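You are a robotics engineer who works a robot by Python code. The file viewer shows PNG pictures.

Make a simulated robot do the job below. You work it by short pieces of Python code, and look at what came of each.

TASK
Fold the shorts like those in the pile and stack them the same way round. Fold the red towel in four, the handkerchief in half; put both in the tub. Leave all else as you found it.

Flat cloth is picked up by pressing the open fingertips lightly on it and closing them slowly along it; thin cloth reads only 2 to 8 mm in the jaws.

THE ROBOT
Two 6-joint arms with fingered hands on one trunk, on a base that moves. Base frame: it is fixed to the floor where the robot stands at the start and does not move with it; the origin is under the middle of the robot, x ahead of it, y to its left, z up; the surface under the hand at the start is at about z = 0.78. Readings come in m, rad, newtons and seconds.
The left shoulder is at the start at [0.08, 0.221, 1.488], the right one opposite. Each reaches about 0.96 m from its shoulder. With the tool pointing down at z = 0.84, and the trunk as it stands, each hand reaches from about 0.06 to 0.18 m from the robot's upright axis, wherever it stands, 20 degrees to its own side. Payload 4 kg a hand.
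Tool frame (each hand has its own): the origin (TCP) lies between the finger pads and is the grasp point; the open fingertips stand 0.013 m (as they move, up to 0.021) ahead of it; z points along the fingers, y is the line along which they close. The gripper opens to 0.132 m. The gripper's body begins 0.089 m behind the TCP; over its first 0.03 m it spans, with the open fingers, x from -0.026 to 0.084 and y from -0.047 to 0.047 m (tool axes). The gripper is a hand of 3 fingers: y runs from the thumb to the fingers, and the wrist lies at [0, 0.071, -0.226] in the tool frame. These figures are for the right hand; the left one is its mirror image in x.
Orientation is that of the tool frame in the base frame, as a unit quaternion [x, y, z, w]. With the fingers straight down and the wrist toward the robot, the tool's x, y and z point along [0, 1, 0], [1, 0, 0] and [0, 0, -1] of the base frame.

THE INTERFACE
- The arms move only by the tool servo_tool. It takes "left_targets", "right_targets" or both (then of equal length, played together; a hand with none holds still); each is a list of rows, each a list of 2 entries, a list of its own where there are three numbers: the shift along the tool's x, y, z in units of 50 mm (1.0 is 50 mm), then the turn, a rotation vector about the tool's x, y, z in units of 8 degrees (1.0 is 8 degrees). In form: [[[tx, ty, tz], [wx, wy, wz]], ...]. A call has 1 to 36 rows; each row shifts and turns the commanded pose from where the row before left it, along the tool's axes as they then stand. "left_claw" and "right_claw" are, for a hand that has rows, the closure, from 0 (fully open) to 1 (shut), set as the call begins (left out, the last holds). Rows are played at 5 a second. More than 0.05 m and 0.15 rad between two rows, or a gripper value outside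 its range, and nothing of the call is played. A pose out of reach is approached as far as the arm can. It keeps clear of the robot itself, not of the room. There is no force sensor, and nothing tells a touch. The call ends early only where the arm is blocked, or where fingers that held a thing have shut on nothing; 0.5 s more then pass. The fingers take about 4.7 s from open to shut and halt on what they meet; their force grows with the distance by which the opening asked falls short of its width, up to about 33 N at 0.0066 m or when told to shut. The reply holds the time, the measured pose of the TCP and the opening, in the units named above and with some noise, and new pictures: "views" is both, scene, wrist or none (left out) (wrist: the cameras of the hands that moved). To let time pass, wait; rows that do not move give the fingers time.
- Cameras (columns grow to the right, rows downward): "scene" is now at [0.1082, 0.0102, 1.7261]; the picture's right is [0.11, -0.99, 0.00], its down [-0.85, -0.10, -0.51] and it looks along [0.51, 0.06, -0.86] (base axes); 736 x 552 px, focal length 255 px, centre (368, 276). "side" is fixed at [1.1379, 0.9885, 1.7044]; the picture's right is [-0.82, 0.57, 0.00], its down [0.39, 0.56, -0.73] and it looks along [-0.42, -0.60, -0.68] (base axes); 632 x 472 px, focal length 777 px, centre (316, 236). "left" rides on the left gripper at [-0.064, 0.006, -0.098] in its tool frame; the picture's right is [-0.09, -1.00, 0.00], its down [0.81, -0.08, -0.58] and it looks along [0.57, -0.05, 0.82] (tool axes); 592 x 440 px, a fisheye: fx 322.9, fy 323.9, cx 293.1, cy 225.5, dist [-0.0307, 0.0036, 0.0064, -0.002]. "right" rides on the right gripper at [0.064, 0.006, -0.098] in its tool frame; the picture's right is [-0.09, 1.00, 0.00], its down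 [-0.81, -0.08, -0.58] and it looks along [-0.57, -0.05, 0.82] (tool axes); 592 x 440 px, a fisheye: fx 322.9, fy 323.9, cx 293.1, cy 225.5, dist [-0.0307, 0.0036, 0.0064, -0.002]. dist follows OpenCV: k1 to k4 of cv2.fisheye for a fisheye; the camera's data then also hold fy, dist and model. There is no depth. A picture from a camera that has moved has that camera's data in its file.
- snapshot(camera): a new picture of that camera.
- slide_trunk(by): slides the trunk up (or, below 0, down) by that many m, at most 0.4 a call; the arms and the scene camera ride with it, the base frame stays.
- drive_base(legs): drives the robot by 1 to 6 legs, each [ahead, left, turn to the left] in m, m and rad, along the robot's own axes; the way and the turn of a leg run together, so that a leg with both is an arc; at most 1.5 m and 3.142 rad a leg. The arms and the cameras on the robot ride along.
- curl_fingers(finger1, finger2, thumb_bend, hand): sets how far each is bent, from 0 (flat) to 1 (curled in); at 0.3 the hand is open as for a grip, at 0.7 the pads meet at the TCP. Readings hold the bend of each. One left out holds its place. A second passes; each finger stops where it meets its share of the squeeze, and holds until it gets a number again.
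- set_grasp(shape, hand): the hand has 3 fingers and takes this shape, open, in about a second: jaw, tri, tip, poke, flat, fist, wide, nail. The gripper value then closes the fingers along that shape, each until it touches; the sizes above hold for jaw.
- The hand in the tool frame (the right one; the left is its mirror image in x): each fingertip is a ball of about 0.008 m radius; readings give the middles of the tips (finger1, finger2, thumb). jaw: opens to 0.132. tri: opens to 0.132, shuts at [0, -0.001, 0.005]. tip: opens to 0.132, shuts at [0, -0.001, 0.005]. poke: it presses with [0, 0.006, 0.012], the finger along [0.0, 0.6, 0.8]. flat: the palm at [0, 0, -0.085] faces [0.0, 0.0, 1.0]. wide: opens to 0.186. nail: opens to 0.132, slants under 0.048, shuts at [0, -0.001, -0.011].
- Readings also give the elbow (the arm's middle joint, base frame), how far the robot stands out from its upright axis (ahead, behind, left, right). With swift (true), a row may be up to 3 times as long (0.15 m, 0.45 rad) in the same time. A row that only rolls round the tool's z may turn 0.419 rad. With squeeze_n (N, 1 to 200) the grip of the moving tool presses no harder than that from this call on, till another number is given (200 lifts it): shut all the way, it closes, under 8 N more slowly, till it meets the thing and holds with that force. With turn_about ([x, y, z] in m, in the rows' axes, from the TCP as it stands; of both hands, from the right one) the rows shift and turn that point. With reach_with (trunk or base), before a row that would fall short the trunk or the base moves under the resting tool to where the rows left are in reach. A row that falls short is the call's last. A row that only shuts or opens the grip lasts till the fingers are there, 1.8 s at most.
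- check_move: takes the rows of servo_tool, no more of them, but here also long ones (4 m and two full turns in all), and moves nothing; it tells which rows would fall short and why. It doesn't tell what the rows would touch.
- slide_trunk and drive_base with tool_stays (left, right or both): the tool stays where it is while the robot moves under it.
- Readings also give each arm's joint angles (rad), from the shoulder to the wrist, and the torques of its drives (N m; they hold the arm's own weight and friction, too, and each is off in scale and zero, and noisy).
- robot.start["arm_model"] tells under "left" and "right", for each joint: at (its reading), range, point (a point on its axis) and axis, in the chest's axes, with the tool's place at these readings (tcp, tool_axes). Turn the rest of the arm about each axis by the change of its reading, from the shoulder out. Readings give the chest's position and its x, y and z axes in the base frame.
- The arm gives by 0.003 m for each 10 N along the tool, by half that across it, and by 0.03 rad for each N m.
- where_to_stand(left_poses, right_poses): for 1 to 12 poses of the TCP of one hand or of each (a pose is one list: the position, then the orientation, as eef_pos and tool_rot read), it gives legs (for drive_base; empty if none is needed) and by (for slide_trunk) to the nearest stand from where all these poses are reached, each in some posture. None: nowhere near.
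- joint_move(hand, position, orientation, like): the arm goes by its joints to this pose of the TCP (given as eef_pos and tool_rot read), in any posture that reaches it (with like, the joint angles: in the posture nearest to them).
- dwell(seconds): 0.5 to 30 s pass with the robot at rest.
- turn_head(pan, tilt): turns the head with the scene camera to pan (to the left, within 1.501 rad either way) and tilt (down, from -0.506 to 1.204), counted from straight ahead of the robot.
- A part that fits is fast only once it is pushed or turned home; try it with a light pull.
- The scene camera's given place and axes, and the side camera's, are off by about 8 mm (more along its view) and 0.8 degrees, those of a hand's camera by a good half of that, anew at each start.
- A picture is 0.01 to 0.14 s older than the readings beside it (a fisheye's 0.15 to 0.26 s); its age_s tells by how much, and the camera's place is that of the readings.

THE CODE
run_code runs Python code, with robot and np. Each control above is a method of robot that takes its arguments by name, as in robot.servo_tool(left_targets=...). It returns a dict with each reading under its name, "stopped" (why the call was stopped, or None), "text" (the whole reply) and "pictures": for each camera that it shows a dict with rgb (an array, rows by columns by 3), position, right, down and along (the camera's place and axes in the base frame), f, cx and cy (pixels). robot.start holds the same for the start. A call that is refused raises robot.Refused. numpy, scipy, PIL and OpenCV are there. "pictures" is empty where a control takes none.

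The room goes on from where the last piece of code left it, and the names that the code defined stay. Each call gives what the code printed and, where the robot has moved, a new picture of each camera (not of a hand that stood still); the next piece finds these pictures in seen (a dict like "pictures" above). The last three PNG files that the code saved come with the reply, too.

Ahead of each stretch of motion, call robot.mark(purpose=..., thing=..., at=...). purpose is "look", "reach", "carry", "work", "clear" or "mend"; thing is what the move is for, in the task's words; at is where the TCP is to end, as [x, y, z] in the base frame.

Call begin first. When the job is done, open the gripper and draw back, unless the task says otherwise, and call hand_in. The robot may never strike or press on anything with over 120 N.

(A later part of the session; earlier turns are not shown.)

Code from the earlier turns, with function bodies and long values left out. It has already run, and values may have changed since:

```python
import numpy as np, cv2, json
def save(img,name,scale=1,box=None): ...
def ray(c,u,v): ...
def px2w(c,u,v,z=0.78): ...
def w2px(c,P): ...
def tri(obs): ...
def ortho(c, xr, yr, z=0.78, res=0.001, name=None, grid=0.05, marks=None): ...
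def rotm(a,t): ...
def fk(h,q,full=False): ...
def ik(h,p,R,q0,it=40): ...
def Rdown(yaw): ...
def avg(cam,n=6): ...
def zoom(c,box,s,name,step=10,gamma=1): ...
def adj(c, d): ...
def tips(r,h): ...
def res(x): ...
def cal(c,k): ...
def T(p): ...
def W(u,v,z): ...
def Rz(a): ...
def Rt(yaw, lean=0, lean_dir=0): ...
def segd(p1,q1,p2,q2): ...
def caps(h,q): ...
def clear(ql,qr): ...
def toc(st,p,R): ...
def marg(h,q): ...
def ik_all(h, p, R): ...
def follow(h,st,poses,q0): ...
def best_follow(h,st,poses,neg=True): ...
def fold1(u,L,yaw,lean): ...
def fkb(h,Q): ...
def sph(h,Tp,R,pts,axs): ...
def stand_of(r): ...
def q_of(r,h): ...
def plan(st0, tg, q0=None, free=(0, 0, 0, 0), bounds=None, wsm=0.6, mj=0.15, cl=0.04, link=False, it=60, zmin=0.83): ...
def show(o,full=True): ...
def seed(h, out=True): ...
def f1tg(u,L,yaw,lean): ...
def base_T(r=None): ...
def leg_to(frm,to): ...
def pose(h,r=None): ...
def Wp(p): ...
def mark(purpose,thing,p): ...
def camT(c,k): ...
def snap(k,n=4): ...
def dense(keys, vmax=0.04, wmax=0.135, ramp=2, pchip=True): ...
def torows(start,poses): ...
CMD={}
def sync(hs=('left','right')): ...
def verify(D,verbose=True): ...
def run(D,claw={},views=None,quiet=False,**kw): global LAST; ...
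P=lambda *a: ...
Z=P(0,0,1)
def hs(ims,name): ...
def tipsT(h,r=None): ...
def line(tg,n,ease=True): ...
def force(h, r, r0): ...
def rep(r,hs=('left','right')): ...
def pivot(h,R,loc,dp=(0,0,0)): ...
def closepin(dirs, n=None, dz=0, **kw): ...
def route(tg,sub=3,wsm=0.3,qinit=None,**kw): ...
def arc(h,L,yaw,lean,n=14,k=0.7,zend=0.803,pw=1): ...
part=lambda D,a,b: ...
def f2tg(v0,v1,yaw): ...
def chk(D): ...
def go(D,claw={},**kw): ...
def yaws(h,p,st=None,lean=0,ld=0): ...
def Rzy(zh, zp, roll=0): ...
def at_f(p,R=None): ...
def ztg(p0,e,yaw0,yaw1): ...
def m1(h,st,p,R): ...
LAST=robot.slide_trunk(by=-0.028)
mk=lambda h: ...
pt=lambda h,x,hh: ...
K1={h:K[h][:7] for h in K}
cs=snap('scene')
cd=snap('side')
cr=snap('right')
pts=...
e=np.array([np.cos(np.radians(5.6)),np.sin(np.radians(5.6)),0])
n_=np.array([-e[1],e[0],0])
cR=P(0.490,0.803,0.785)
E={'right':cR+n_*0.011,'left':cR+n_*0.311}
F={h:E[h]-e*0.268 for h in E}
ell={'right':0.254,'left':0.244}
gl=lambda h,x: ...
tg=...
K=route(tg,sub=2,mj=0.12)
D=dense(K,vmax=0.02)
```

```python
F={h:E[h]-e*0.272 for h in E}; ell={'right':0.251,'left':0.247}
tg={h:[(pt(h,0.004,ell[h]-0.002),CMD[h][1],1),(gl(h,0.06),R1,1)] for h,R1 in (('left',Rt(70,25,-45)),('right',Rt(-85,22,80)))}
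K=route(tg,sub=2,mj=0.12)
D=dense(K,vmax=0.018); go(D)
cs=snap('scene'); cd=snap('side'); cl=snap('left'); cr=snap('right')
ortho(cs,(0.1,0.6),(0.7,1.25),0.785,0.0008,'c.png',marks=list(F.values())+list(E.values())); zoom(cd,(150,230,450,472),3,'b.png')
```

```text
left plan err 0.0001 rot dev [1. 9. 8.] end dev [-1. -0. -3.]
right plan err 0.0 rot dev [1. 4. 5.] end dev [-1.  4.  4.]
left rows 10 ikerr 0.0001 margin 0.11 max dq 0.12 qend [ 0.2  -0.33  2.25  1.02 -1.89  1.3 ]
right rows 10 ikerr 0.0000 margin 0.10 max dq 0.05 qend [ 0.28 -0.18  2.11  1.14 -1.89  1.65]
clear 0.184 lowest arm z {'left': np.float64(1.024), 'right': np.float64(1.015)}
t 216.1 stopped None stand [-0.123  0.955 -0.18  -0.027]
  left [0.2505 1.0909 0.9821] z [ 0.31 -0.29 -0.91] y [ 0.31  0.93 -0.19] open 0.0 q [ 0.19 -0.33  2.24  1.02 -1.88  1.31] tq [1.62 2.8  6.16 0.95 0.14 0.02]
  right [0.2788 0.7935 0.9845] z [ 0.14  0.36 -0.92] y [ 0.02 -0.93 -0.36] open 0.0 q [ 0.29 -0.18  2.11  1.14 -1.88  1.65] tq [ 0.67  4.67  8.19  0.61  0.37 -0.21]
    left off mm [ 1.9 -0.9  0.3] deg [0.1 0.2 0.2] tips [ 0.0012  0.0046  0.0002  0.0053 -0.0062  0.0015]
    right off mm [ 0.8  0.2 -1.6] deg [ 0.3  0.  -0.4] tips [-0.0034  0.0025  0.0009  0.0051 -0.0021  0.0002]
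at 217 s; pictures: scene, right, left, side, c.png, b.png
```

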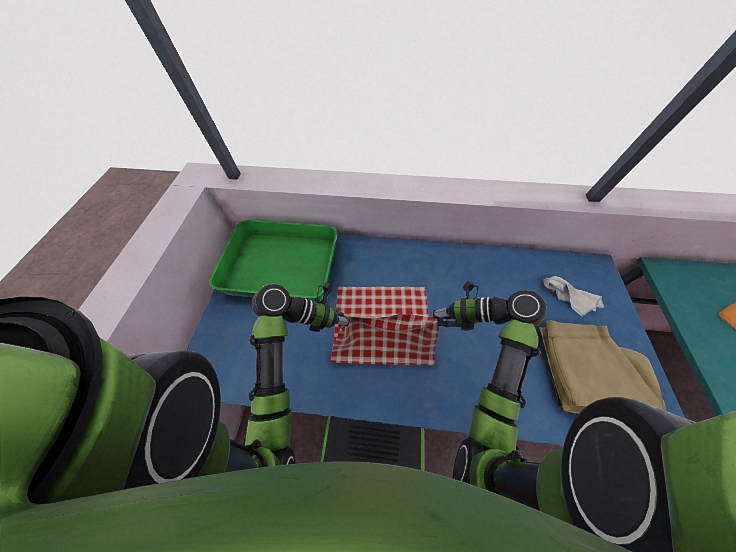

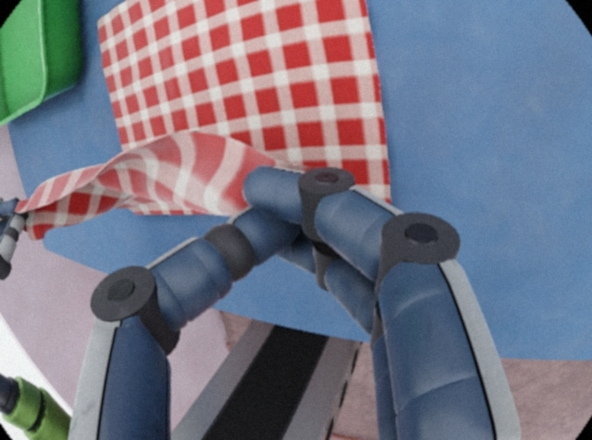

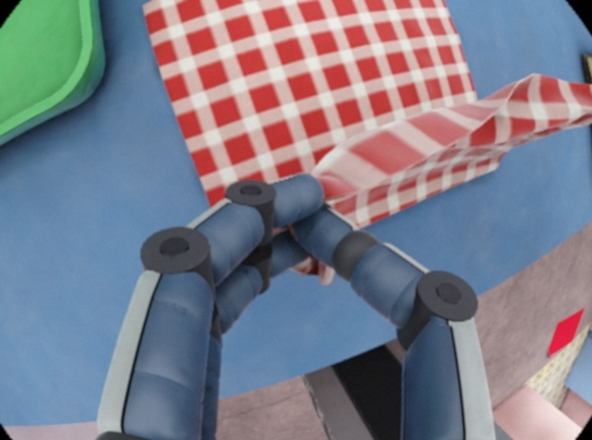

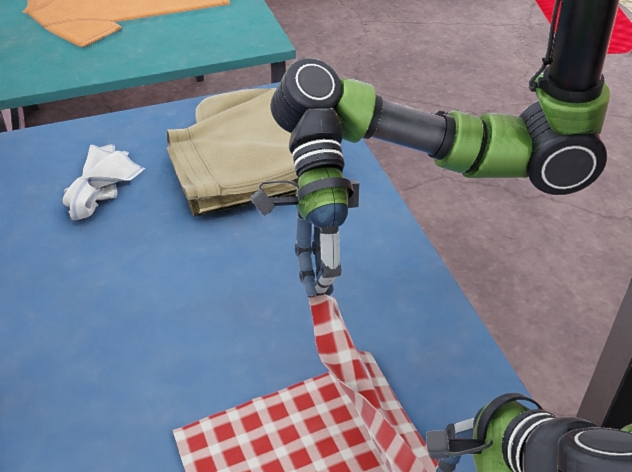

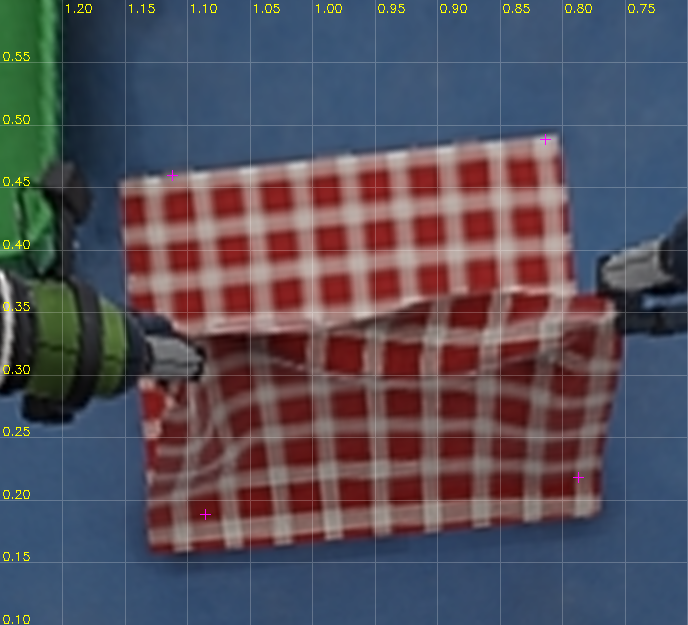

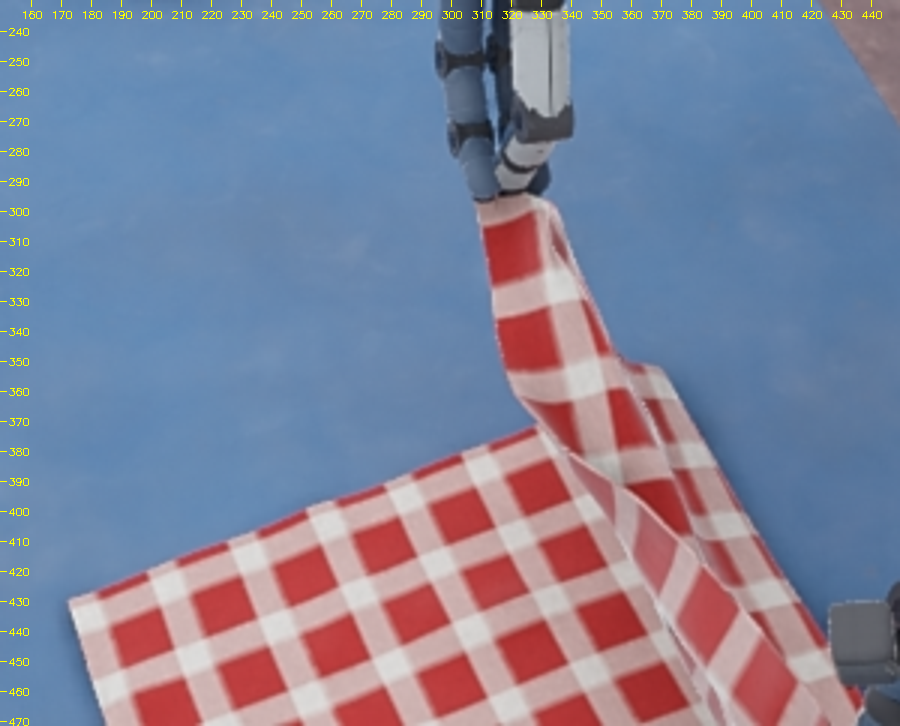

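```python
print(tri([(cd,371,353),(cs,434.5,365)]))
tg={h:[(pt(h,0.112,0.178-(0.004 if h=='left' else 0)),R1,1.5)] for h,R1 in (('left',Rt(55,20,-25)),('right',Rt(-85,14,70)))}
K=route(tg,sub=2,mj=0.12)
D=dense(K,vmax=0.018); go(D)
cs=snap('scene'); cd=snap('side'); cl=snap('left'); cr=snap('right')
ortho(cs,(0.1,0.6),(0.7,1.25),0.785,0.0008,'c.png',marks=list(F.values())+list(E.values())); zoom(cd,(150,230,450,472),3,'b.png')
```

```text
(array([0.1871, 0.7699, 0.7864]), [np.float64(2.7581658704201714e-08), np.float64(2.7581658767238995e-08)])
left plan err 0.0 rot dev [4. 3. 3.] end dev [-4. -3. -3.]
right plan err 0.0 rot dev [0. 0. 0.] end dev [0. 0. 0.]
left rows 6 ikerr 0.0001 margin 0.12 max dq 0.07 qend [ 0.04 -0.21  2.15  0.75 -1.89  1.11]
right rows 6 ikerr 0.0001 margin 0.11 max dq 0.04 qend [ 0.15 -0.02  1.94  0.99 -1.89  1.64]
clear 0.232 lowest arm z {'left': np.float64(1.017), 'right': np.float64(1.014)}
t 218.4 stopped None stand [-0.122  0.955 -0.18  -0.027]
  left [0.3017 1.0957 0.9593] z [ 0.39 -0.12 -0.91] y [0.5  0.86 0.1 ] open 0.0 q [ 0.03 -0.21  2.15  0.74 -1.88  1.11] tq [ 1.57  6.45  5.47  0.64  0.06 -0.02]
  right [0.3301 0.7982 0.962 ] z [ 0.09  0.23 -0.97] y [ 0.09 -0.97 -0.22] open 0.0 q [ 0.15 -0.02  1.94  0.99 -1.89  1.64] tq [ 0.25  8.28  8.    0.41  0.25 -0.11]
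    left off mm [ 1.3 -1.2  0.3] deg [0.2 0.1 0.2] tips [ 0.0012  0.0046  0.0002  0.0053 -0.0062  0.0015]
    right off mm [ 0.4 -0.1 -1. ] deg [ 0.1  0.  -0.3] tips [-0.0034  0.0025  0.0009  0.0051 -0.0021  0.0002]
at 219 s; pictures: scene, right, left, side, c.png, b.png
```

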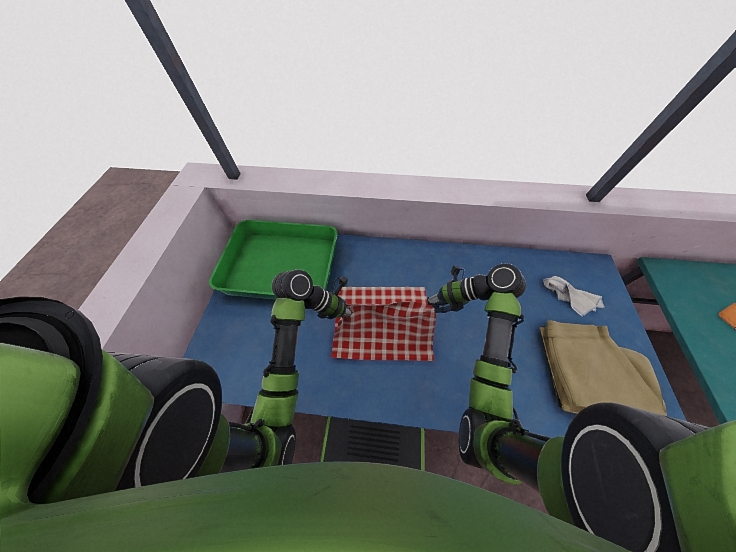

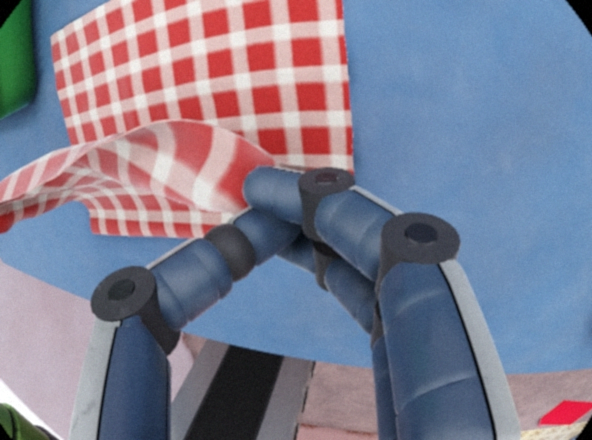

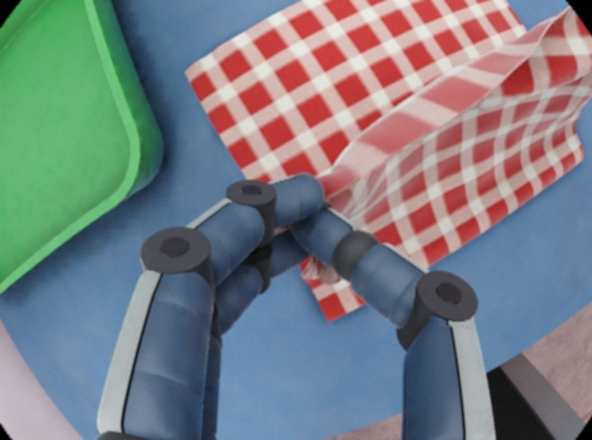

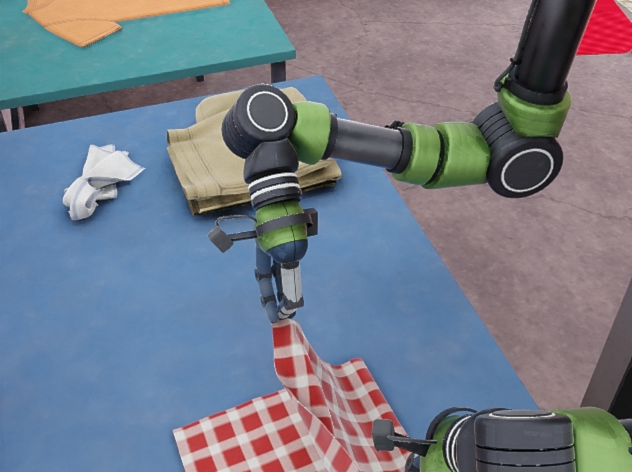

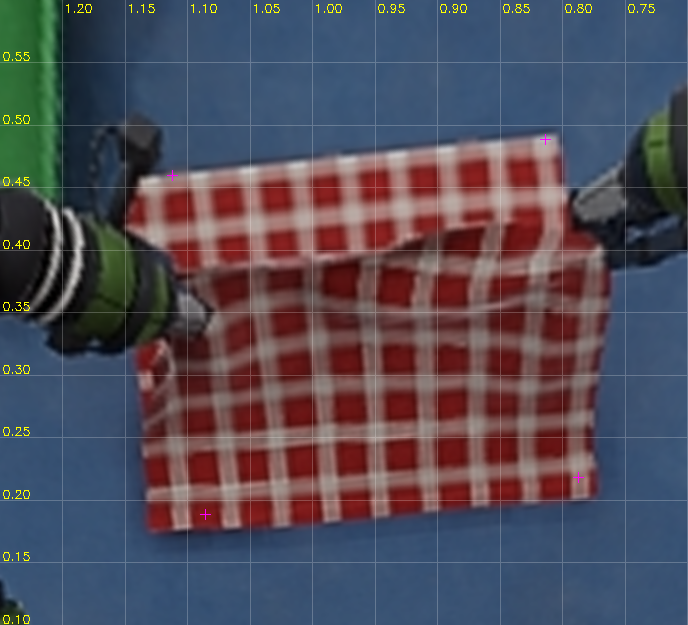

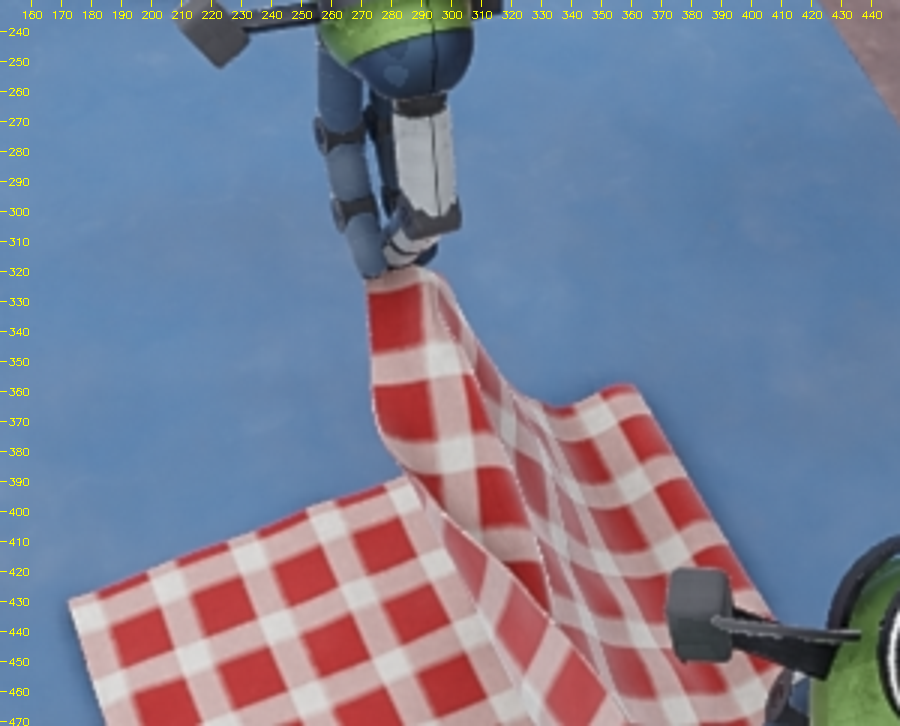

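```python
print(LAST['t'],pose('left')[0],pose('right')[0],CMD['left'][0],CMD['right'][0])
tg={'left':[(pt('left',0.143,0.171),Rt(50,20,-15),1.5)],'right':[(pt('right',0.149,0.175),Rt(-85,10,60),1.5)]}
K=route(tg,sub=2,mj=0.12)
D=dense(K,vmax=0.016); go(D)
cs=snap('scene'); cd=snap('side'); cl=snap('left'); cr=snap('right')
ortho(cs,(0.1,0.6),(0.7,1.25),0.785,0.0008,'c.png',marks=list(F.values())+list(E.values())+[E[h]-e*0.226 for h in E]); zoom(cd,(150,230,450,472),3,'b.png')
```

```text
218.4 [0.3017 1.0957 0.9593] [0.3301 0.7982 0.962 ] [0.3004 1.0969 0.959 ] [0.3297 0.7983 0.963 ]
left plan err 0.0 rot dev [5. 4. 3.] end dev [-5. -4. -3.]
right plan err 0.0 rot dev [0. 0. 0.] end dev [0. 0. 0.]
left rows 5 ikerr 0.0002 margin 0.12 max dq 0.03 qend [-0.01 -0.15  2.09  0.65 -1.89  1.04]
right rows 5 ikerr 0.0002 margin 0.12 max dq 0.03 qend [ 0.09  0.07  1.85  0.89 -1.86  1.66]
clear 0.211 lowest arm z {'left': np.float64(1.015), 'right': np.float64(1.015)}
t 220.1 stopped None stand [-0.121  0.954 -0.18  -0.027]
  left [0.3327 1.0991 0.9558] z [ 0.43 -0.06 -0.9 ] y [0.54 0.82 0.2 ] open 0.0 q [-0.01 -0.14  2.09  0.65 -1.89  1.04] tq [ 2.72  7.21  5.67  0.63  0.17 -0.06]
  right [0.3669 0.8015 0.9584] z [ 0.09  0.16 -0.98] y [ 0.09 -0.98 -0.15] open 0.0 q [ 0.09  0.07  1.85  0.9  -1.86  1.65] tq [ 0.42  9.74  7.86  0.4   0.31 -0.15]
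    left off mm [ 1.5 -0.8 -0.2] deg [0.1 0.2 0. ] tips [ 0.0012  0.0046  0.0002  0.0053 -0.0062  0.0015]
    right off mm [ 0.4 -0.4 -1.6] deg [ 0.3  0.  -0.1] tips [-0.0034  0.0025  0.0009  0.0051 -0.0021  0.0002]
at 220 s; pictures: scene, right, left, side, c.png, b.png
```

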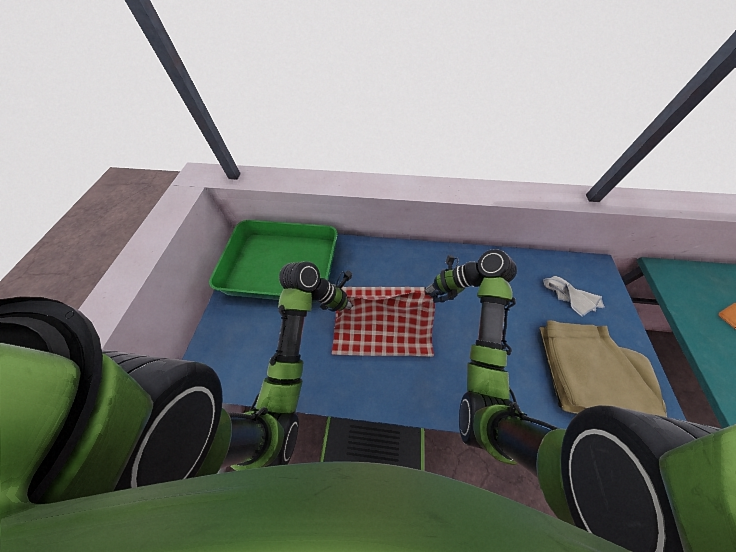

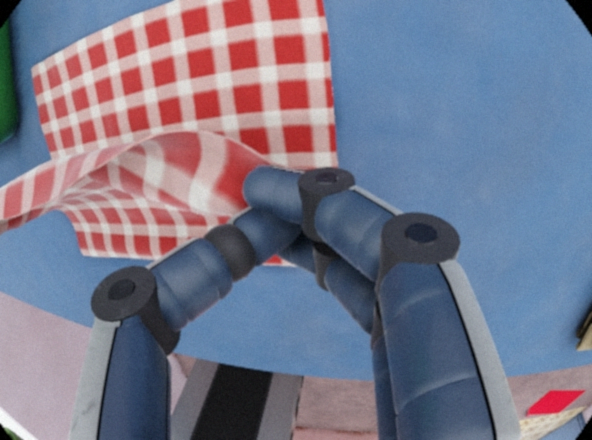

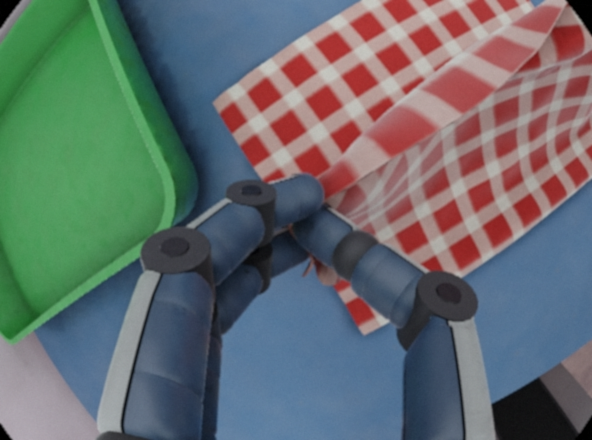

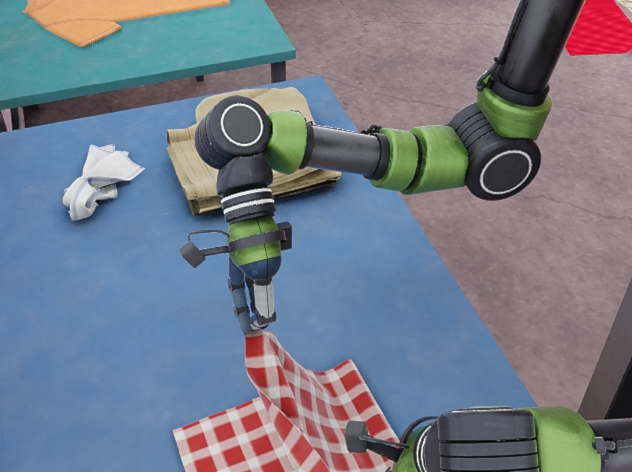

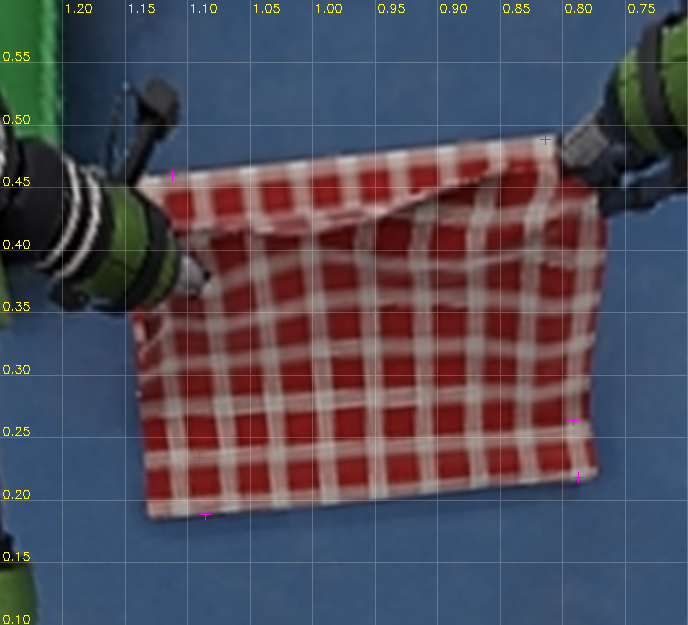

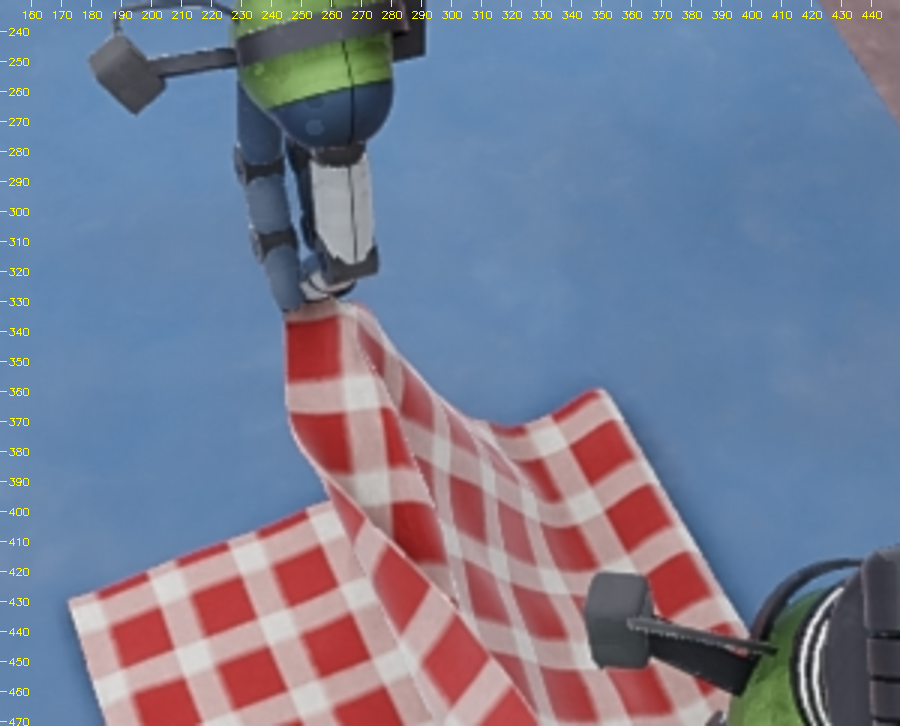

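```python
tg={'left':[(pt('left',0.197,0.097),Rt(45,14,-5),2),(pt('left',0.246,0.019),Rt(40,2,0),(20,20,20))],
    'right':[(pt('right',0.204,0.099),Rt(-85,14,85),2),(pt('right',0.253,0.019),Rt(-85,20,92),30)]}
K=route(tg,sub=2,mj=0.12)
D=dense(K,vmax=0.02); go(D)
cs=snap('scene'); cd=snap('side'); cl=snap('left'); cr=snap('right')
ortho(cs,(0.1,0.6),(0.7,1.25),0.785,0.0008,'c.png',marks=list(F.values())+list(E.values())+[E[h]-e*0.226 for h in E]); zoom(cd,(130,330,400,472),3,'b.png')
```

```text
left plan err 0.0 rot dev [3. 2. 2.] end dev [-0. -0. -0.]
right plan err 0.0 rot dev [0. 0. 0.] end dev [-0.  0.  0.]
left rows 12 ikerr 0.0000 margin 0.11 max dq 0.17 qend [-0.03  0.44  0.92  0.47 -1.86  0.75]
right rows 12 ikerr 0.0001 margin 0.22 max dq 0.16 qend [ 0.12  0.53  0.65  1.01 -1.54  1.12]
clear 0.208 lowest arm z {'left': np.float64(0.882), 'right': np.float64(0.874)}
t 223.2 stopped None stand [-0.12   0.954 -0.18  -0.027]
  left [0.4348 1.1103 0.8042] z [ 0.03  0.   -1.  ] y [0.76 0.65 0.02] open 0.0 q [-0.04  0.44  0.93  0.47 -1.86  0.76] tq [ 1.76 21.27  4.48  0.59 -0.21 -0.04]
  right [0.4714 0.8119 0.8031] z [-0.01  0.34 -0.94] y [ 0.09 -0.94 -0.34] open 0.0 q [ 0.12  0.53  0.66  1.02 -1.54  1.12] tq [ 0.29 16.85  6.77  0.53 -0.14 -0.22]
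    left off mm [1.  0.3 0.2] deg [0.2 0.4 0.4] tips [ 0.0012  0.0046  0.0002  0.0053 -0.0062  0.0015]
    right off mm [ 1.4 -0.2 -0.9] deg [ 0.1 -0.2 -0. ] tips [-0.0034  0.0025  0.0009  0.0051 -0.0021  0.0002]
at 223 s; pictures: scene, right, left, side, c.png, b.png
```

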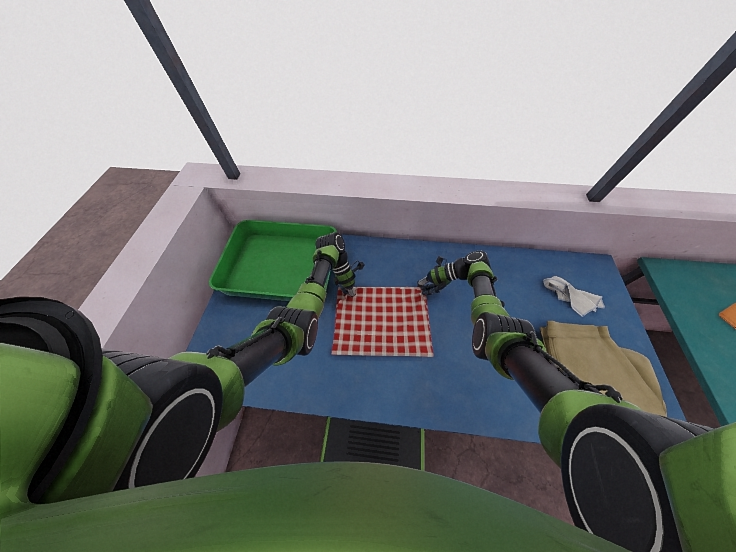

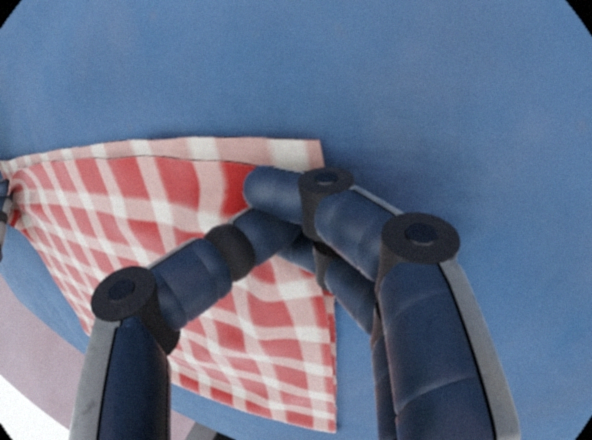

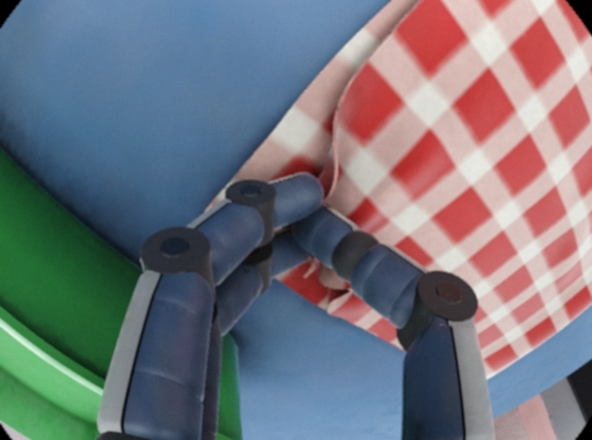

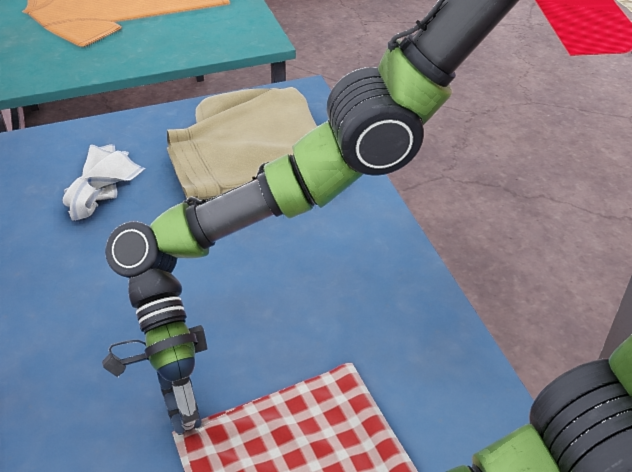

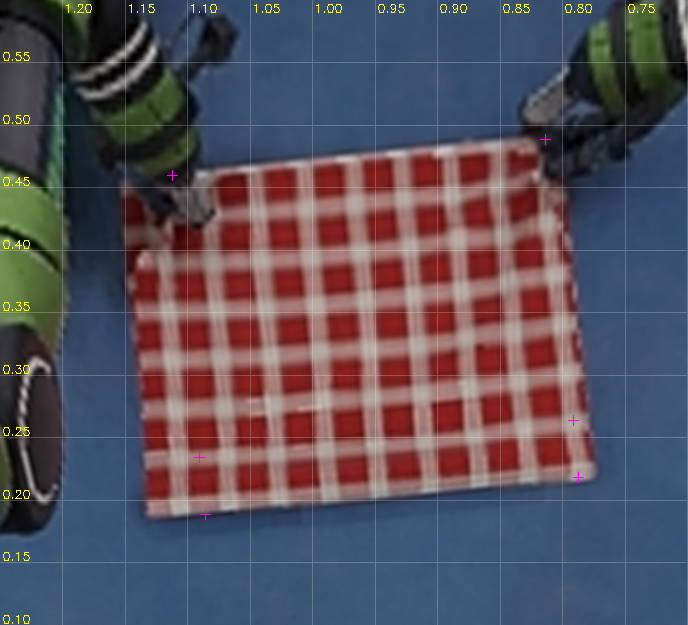

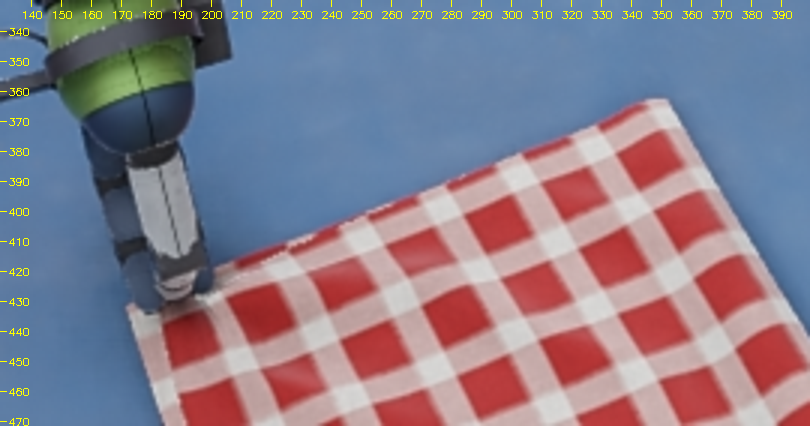

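```python
mark('clear','red towel',CMD['right'][0]+P(0,-0.018,0.003))
D=line({'left':(CMD['left'][0]+CMD['left'][1][:,1]*0.017-Z*0.002,None),'right':(CMD['right'][0]-n_*0.016+Z*0.003,None)},6,ease=False)
go(D,{'left':0.78,'right':0.78})
cs=snap('scene'); cd=snap('side'); cl=snap('left'); cr=snap('right')
zoom(cl,(200,130,420,320),3,'a.png'); zoom(cr,(170,120,390,310),3,'b.png')
for h in ('left','right'): print(tipsT(h).round(4))
```

```text
left rows 6 ikerr 0.0001 margin 0.15 max dq 0.02 qend [-0.01  0.49  0.84  0.45 -1.84  0.71]
right rows 6 ikerr 0.0000 margin 0.44 max dq 0.01 qend [ 0.15  0.54  0.65  1.   -1.57  1.12]
clear 0.214 lowest arm z {'left': np.float64(0.881), 'right': np.float64(0.876)}
t 225.0 stopped None stand [-0.119  0.954 -0.18  -0.027]
  left [0.4481 1.1207 0.8022] z [ 0.03  0.01 -1.  ] y [0.76 0.65 0.03] open 0.03 q [-0.02  0.5   0.83  0.45 -1.83  0.72] tq [ 3.09 22.99  4.73  0.59 -0.2  -0.04]
  right [0.4726 0.7963 0.8056] z [-0.01  0.34 -0.94] y [ 0.09 -0.94 -0.34] open 0.0294 q [ 0.15  0.54  0.65  1.   -1.56  1.1 ] tq [ 0.63 16.8   6.98  0.55 -0.24 -0.14]
    left off mm [ 1.3 -0.2 -0.3] deg [0.3 0.3 0.3] tips [ 0.0229  0.0055  0.0233  0.0059 -0.0244  0.004 ]
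    right off mm [ 1.   0.1 -1.4] deg [ 0.1 -0.2 -0. ] tips [ 0.0221  0.0054  0.0226  0.0046 -0.0245  0.0041]
[[0.4734 1.1265 0.7975]
 [0.4585 1.1447 0.7967]
 [0.4297 1.1049 0.7976]]
[[0.486  0.7784 0.7932]
 [0.462  0.7757 0.7933]
 [0.4699 0.8206 0.8101]]
at 225 s; pictures: scene, right, left, side, a.png, b.png
```

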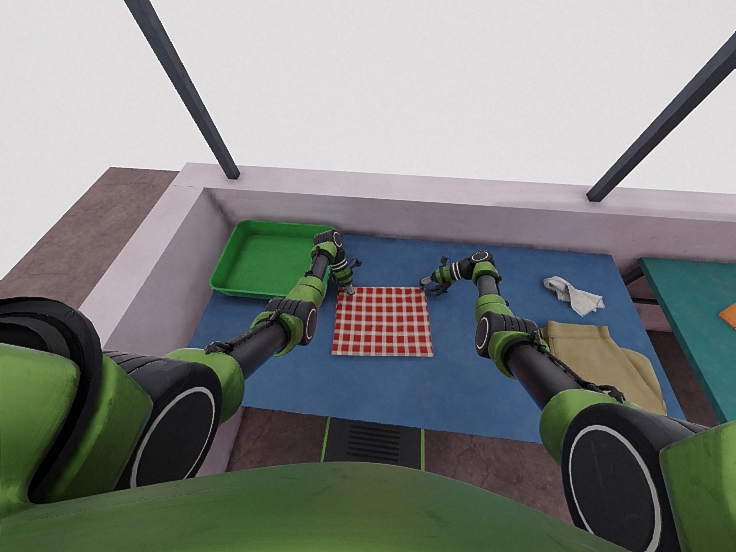

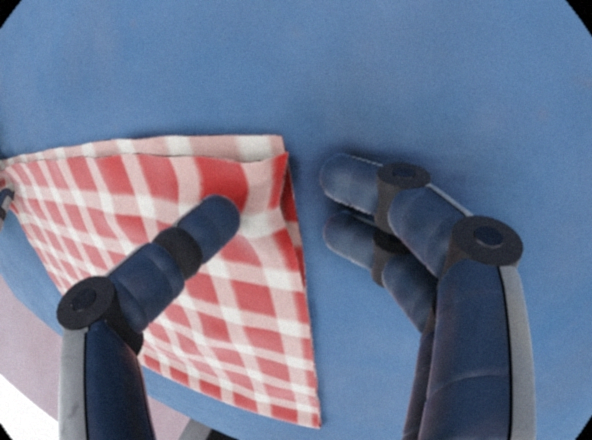

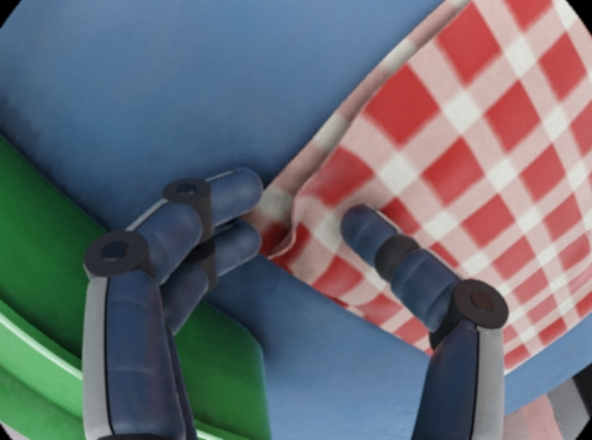

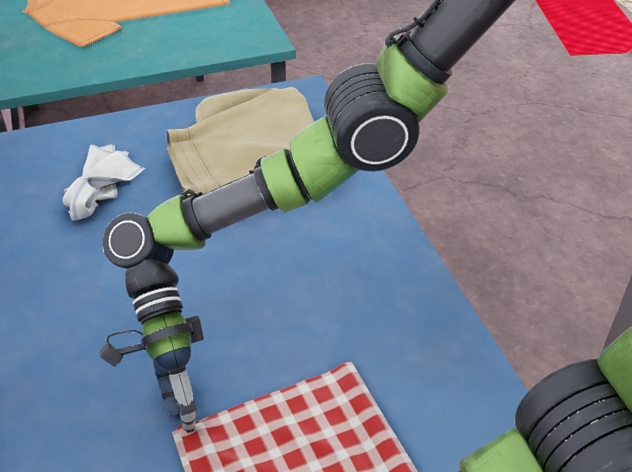

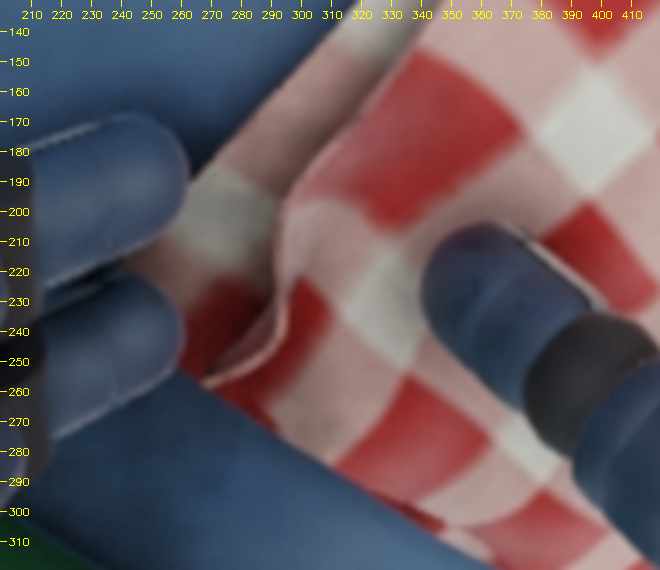

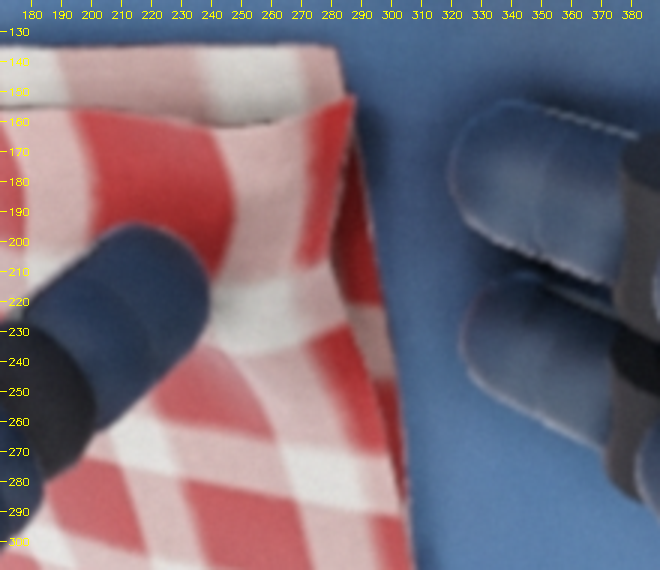

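```python
st=stand_of(LAST)
mN=(P(0.187,1.131,0)+P(0.218,0.775,0))/2; mF=(P(0.490,0.803,0)+P(0.456,1.155,0))/2
pN=mN+e*0.029+Z*0.794; pF=mF-e*0.035+Z*0.794; print(pN,pF,np.linalg.norm(pN-pF))
for sgn in (1,-1):
  for du in (0.0,0.045):
    d1=e*du+Z*0.195-n_*0.03*sgn; d2=e*du+n_*0.15*sgn+Z*0.012
    tg={'left':[(pN,Rt(95.5,1,95),30),(pN+d1,Rt(95.5),(2,2,3)),(pN+d2,Rt(95.5,25,-90*sgn+5),(4,6,6))],
        'right':[(pF,Rt(-84.5,1,-85),30),(pF+d1,Rt(-84.5),(2,2,3)),(pF+d2,Rt(-84.5,25,-90*sgn+5),(4,6,6))]}
    q0={'left':np.array([-0.2,0.1,1.5,0.7,-1.7,1.7]),'right':q_of(LAST,'right')}
    print(sgn,du); show(plan(st,tg,q0,wsm=0.1))
```

```text
[0.2314 0.9558 0.794 ] [0.4382 0.9756 0.794 ] 0.20774681853792756
1 0.0
cost 0.62 stand [-0.119  0.954 -0.18  -0.027] clear 0.038
  left err 0.0001 margin 0.3
      [0.231 0.956 0.794] [-0.  0. -0.] [-0.51 -0.18  1.67  0.61 -1.14  2.02]
      [0.234 0.926 0.989] [ 2. 11.  2.] [-0.48 -0.01  2.05  0.72 -1.69  2.41]
      [0.217 1.105 0.806] [-0.  0. -0.] [ 0.36 -0.28  1.63  1.08 -1.71  1.27]
  right err 0.0007 margin 0.15
      [0.438 0.976 0.794] [-0.  0.  0.] [-0.35  0.45  0.88  0.7  -1.22  1.61]
      [0.441 0.946 0.989] [ 5. -3. -0.] [-0.24  0.42  1.48  0.81 -1.74  1.94]
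      [0.423 1.125 0.806] [10.  6.  2.] [-0.71  0.8   0.3   0.42 -0.81  1.92]
1 0.045
cost 1.89 stand [-0.119  0.954 -0.18  -0.027] clear 0.039
  left err 0.0001 margin 0.32
      [0.231 0.956 0.794] [-0.  0.  0.] [-0.51 -0.18  1.67  0.61 -1.14  2.02]
      [0.279 0.93  0.989] [3. 3. 0.] [-0.45  0.    2.04  0.65 -1.61  2.31]
      [0.262 1.11  0.806] [-0.  0. -0.] [ 0.32 -0.16  1.53  1.1  -1.68  1.3 ]
  right err 0.0017 margin 0.15
      [0.438 0.976 0.794] [-0.  0.  0.] [-0.35  0.45  0.88  0.7  -1.22  1.61]
      [0.486 0.95  0.989] [ 3. -0. -0.] [-0.25  0.51  1.34  0.75 -1.68  1.87]
      [0.467 1.128 0.807] [18. 13.  5.] [-0.65  0.79  0.3   0.6  -0.67  1.69]
-1 0.0
cost 0.42 stand [-0.119  0.954 -0.18  -0.027] clear 0.031
  left err 0.0004 margin 0.18
      [0.231 0.956 0.794] [-0.  0.  0.] [-0.51 -0.18  1.67  0.61 -1.14  2.02]
      [0.229 0.986 0.989] [-0. 13.  2.] [-0.34 -0.06  2.11  0.75 -1.83  2.35]
      [0.246 0.807 0.806] [ 7. -1. -0.] [-0.91  0.24  1.25  0.21 -1.16  2.53]
  right err 0.0002 margin 0.15
      [0.438 0.976 0.794] [-0.  0.  0.] [-0.35  0.45  0.88  0.7  -1.22  1.61]
      [0.435 1.005 0.989] [ 1. -0. -0.] [-0.39  0.43  1.47  0.68 -1.65  2.01]
      [0.453 0.826 0.806] [ 3. -2. -1.] [ 0.14  0.68  0.3   1.11 -1.57  0.95]
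-1 0.045
cost 0.49 stand [-0.119  0.954 -0.18  -0.027] clear 0.029
  left err 0.0004 margin 0.25
      [0.231 0.956 0.794] [-0.  0.  0.] [-0.51 -0.18  1.67  0.61 -1.14  2.02]
      [0.273 0.99  0.989] [-1.  4.  1.] [-0.33 -0.03  2.1   0.66 -1.75  2.25]
      [0.291 0.811 0.806] [10. -2. -1.] [-0.82  0.28  1.19  0.27 -1.11  2.41]
  right err 0.0005 margin 0.15
      [0.438 0.976 0.794] [-0.  0.  0.] [-0.35  0.45  0.88  0.7  -1.22  1.61]
      [0.48  1.01  0.989] [ 0. -0. -0.] [-0.37  0.56  1.27  0.67 -1.6   1.95]
      [0.497 0.831 0.806] [-4.  3.  1.] [ 0.09  0.71  0.3   1.07 -1.41  0.98]
at 225 s; pictures: none, as the robot has not moved
```

```python
RN=Rt(95.5,1.5,95.5); RF=Rt(-84.5,1.5,-84.5)
mark('reach','red towel',pF)
K={'left':[CMD['left'],(CMD['left'][0]+P(-0.012,-0.012,0.035),Rt(46,8,0)),(P(0.31,1.03,0.845),Rt(78,5,0)),(pN+Z*0.028,RN)],
   'right':[CMD['right'],(CMD['right'][0]+P(0,0.005,0.03),Rt(-85,16,92)),(P(0.458,0.88,0.842),Rt(-85,8,92)),(pF+Z*0.028,RF)]}
D=dense(K,vmax=0.035); verify(D); assert chk(D)
run(part(D,0,3),quiet=True); run(part(D,3,99),{'left':0.52,'right':0.52})
cs=snap('scene'); cl=snap('left'); cr=snap('right')
a=ortho(cl,(0.16,0.32),(0.86,1.05),0.784,0.0003,grid=0.02,marks=list(tipsT('left'))+[pN])
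b=ortho(cr,(0.36,0.52),(0.88,1.07),0.784,0.0003,grid=0.02,marks=list(tipsT('right'))+[pF])
hs([a,b],'a.png'); ortho(cs,(0.1,0.6),(0.7,1.25),0.785,0.0008,'c.png')
```

```text
left rows 11 ikerr 0.0002 margin 0.16 max dq 0.24 qend [-0.52 -0.19  1.78  0.57 -1.21  2.09]
right rows 11 ikerr 0.0001 margin 0.40 max dq 0.17 qend [-0.35  0.41  1.04  0.67 -1.32  1.69]
clear 0.055 lowest arm z {'left': np.float64(0.89), 'right': np.float64(0.887)}
t 229.5 stopped None stand [-0.121  0.955 -0.18  -0.027]
  left [0.2327 0.9549 0.8228] z [-0.01  0.03 -1.  ] y [-0.1   0.99  0.03] open 0.0627 q [-0.52 -0.18  1.77  0.57 -1.21  2.09] tq [3.16 7.4  5.3  0.74 0.17 0.1 ]
  right [0.439  0.9759 0.8227] z [ 0.01 -0.02 -1.  ] y [ 0.09 -1.    0.02] open 0.0627 q [-0.35  0.41  1.03  0.68 -1.31  1.68] tq [ 1.2  15.27  7.63  0.39  0.09 -0.18]
    left off mm [ 1.3 -1.   0.8] deg [-0.1  0.2  0.3] tips [ 0.0387  0.0044  0.0388  0.0053 -0.0412  0.0039]
    right off mm [0.8 0.4 0.7] deg [ 0.4 -0.2 -0.1] tips [ 0.0387  0.0048  0.0387  0.0047 -0.0399  0.004 ]
at 229 s; pictures: scene, right, left, side, a.png, c.png
```

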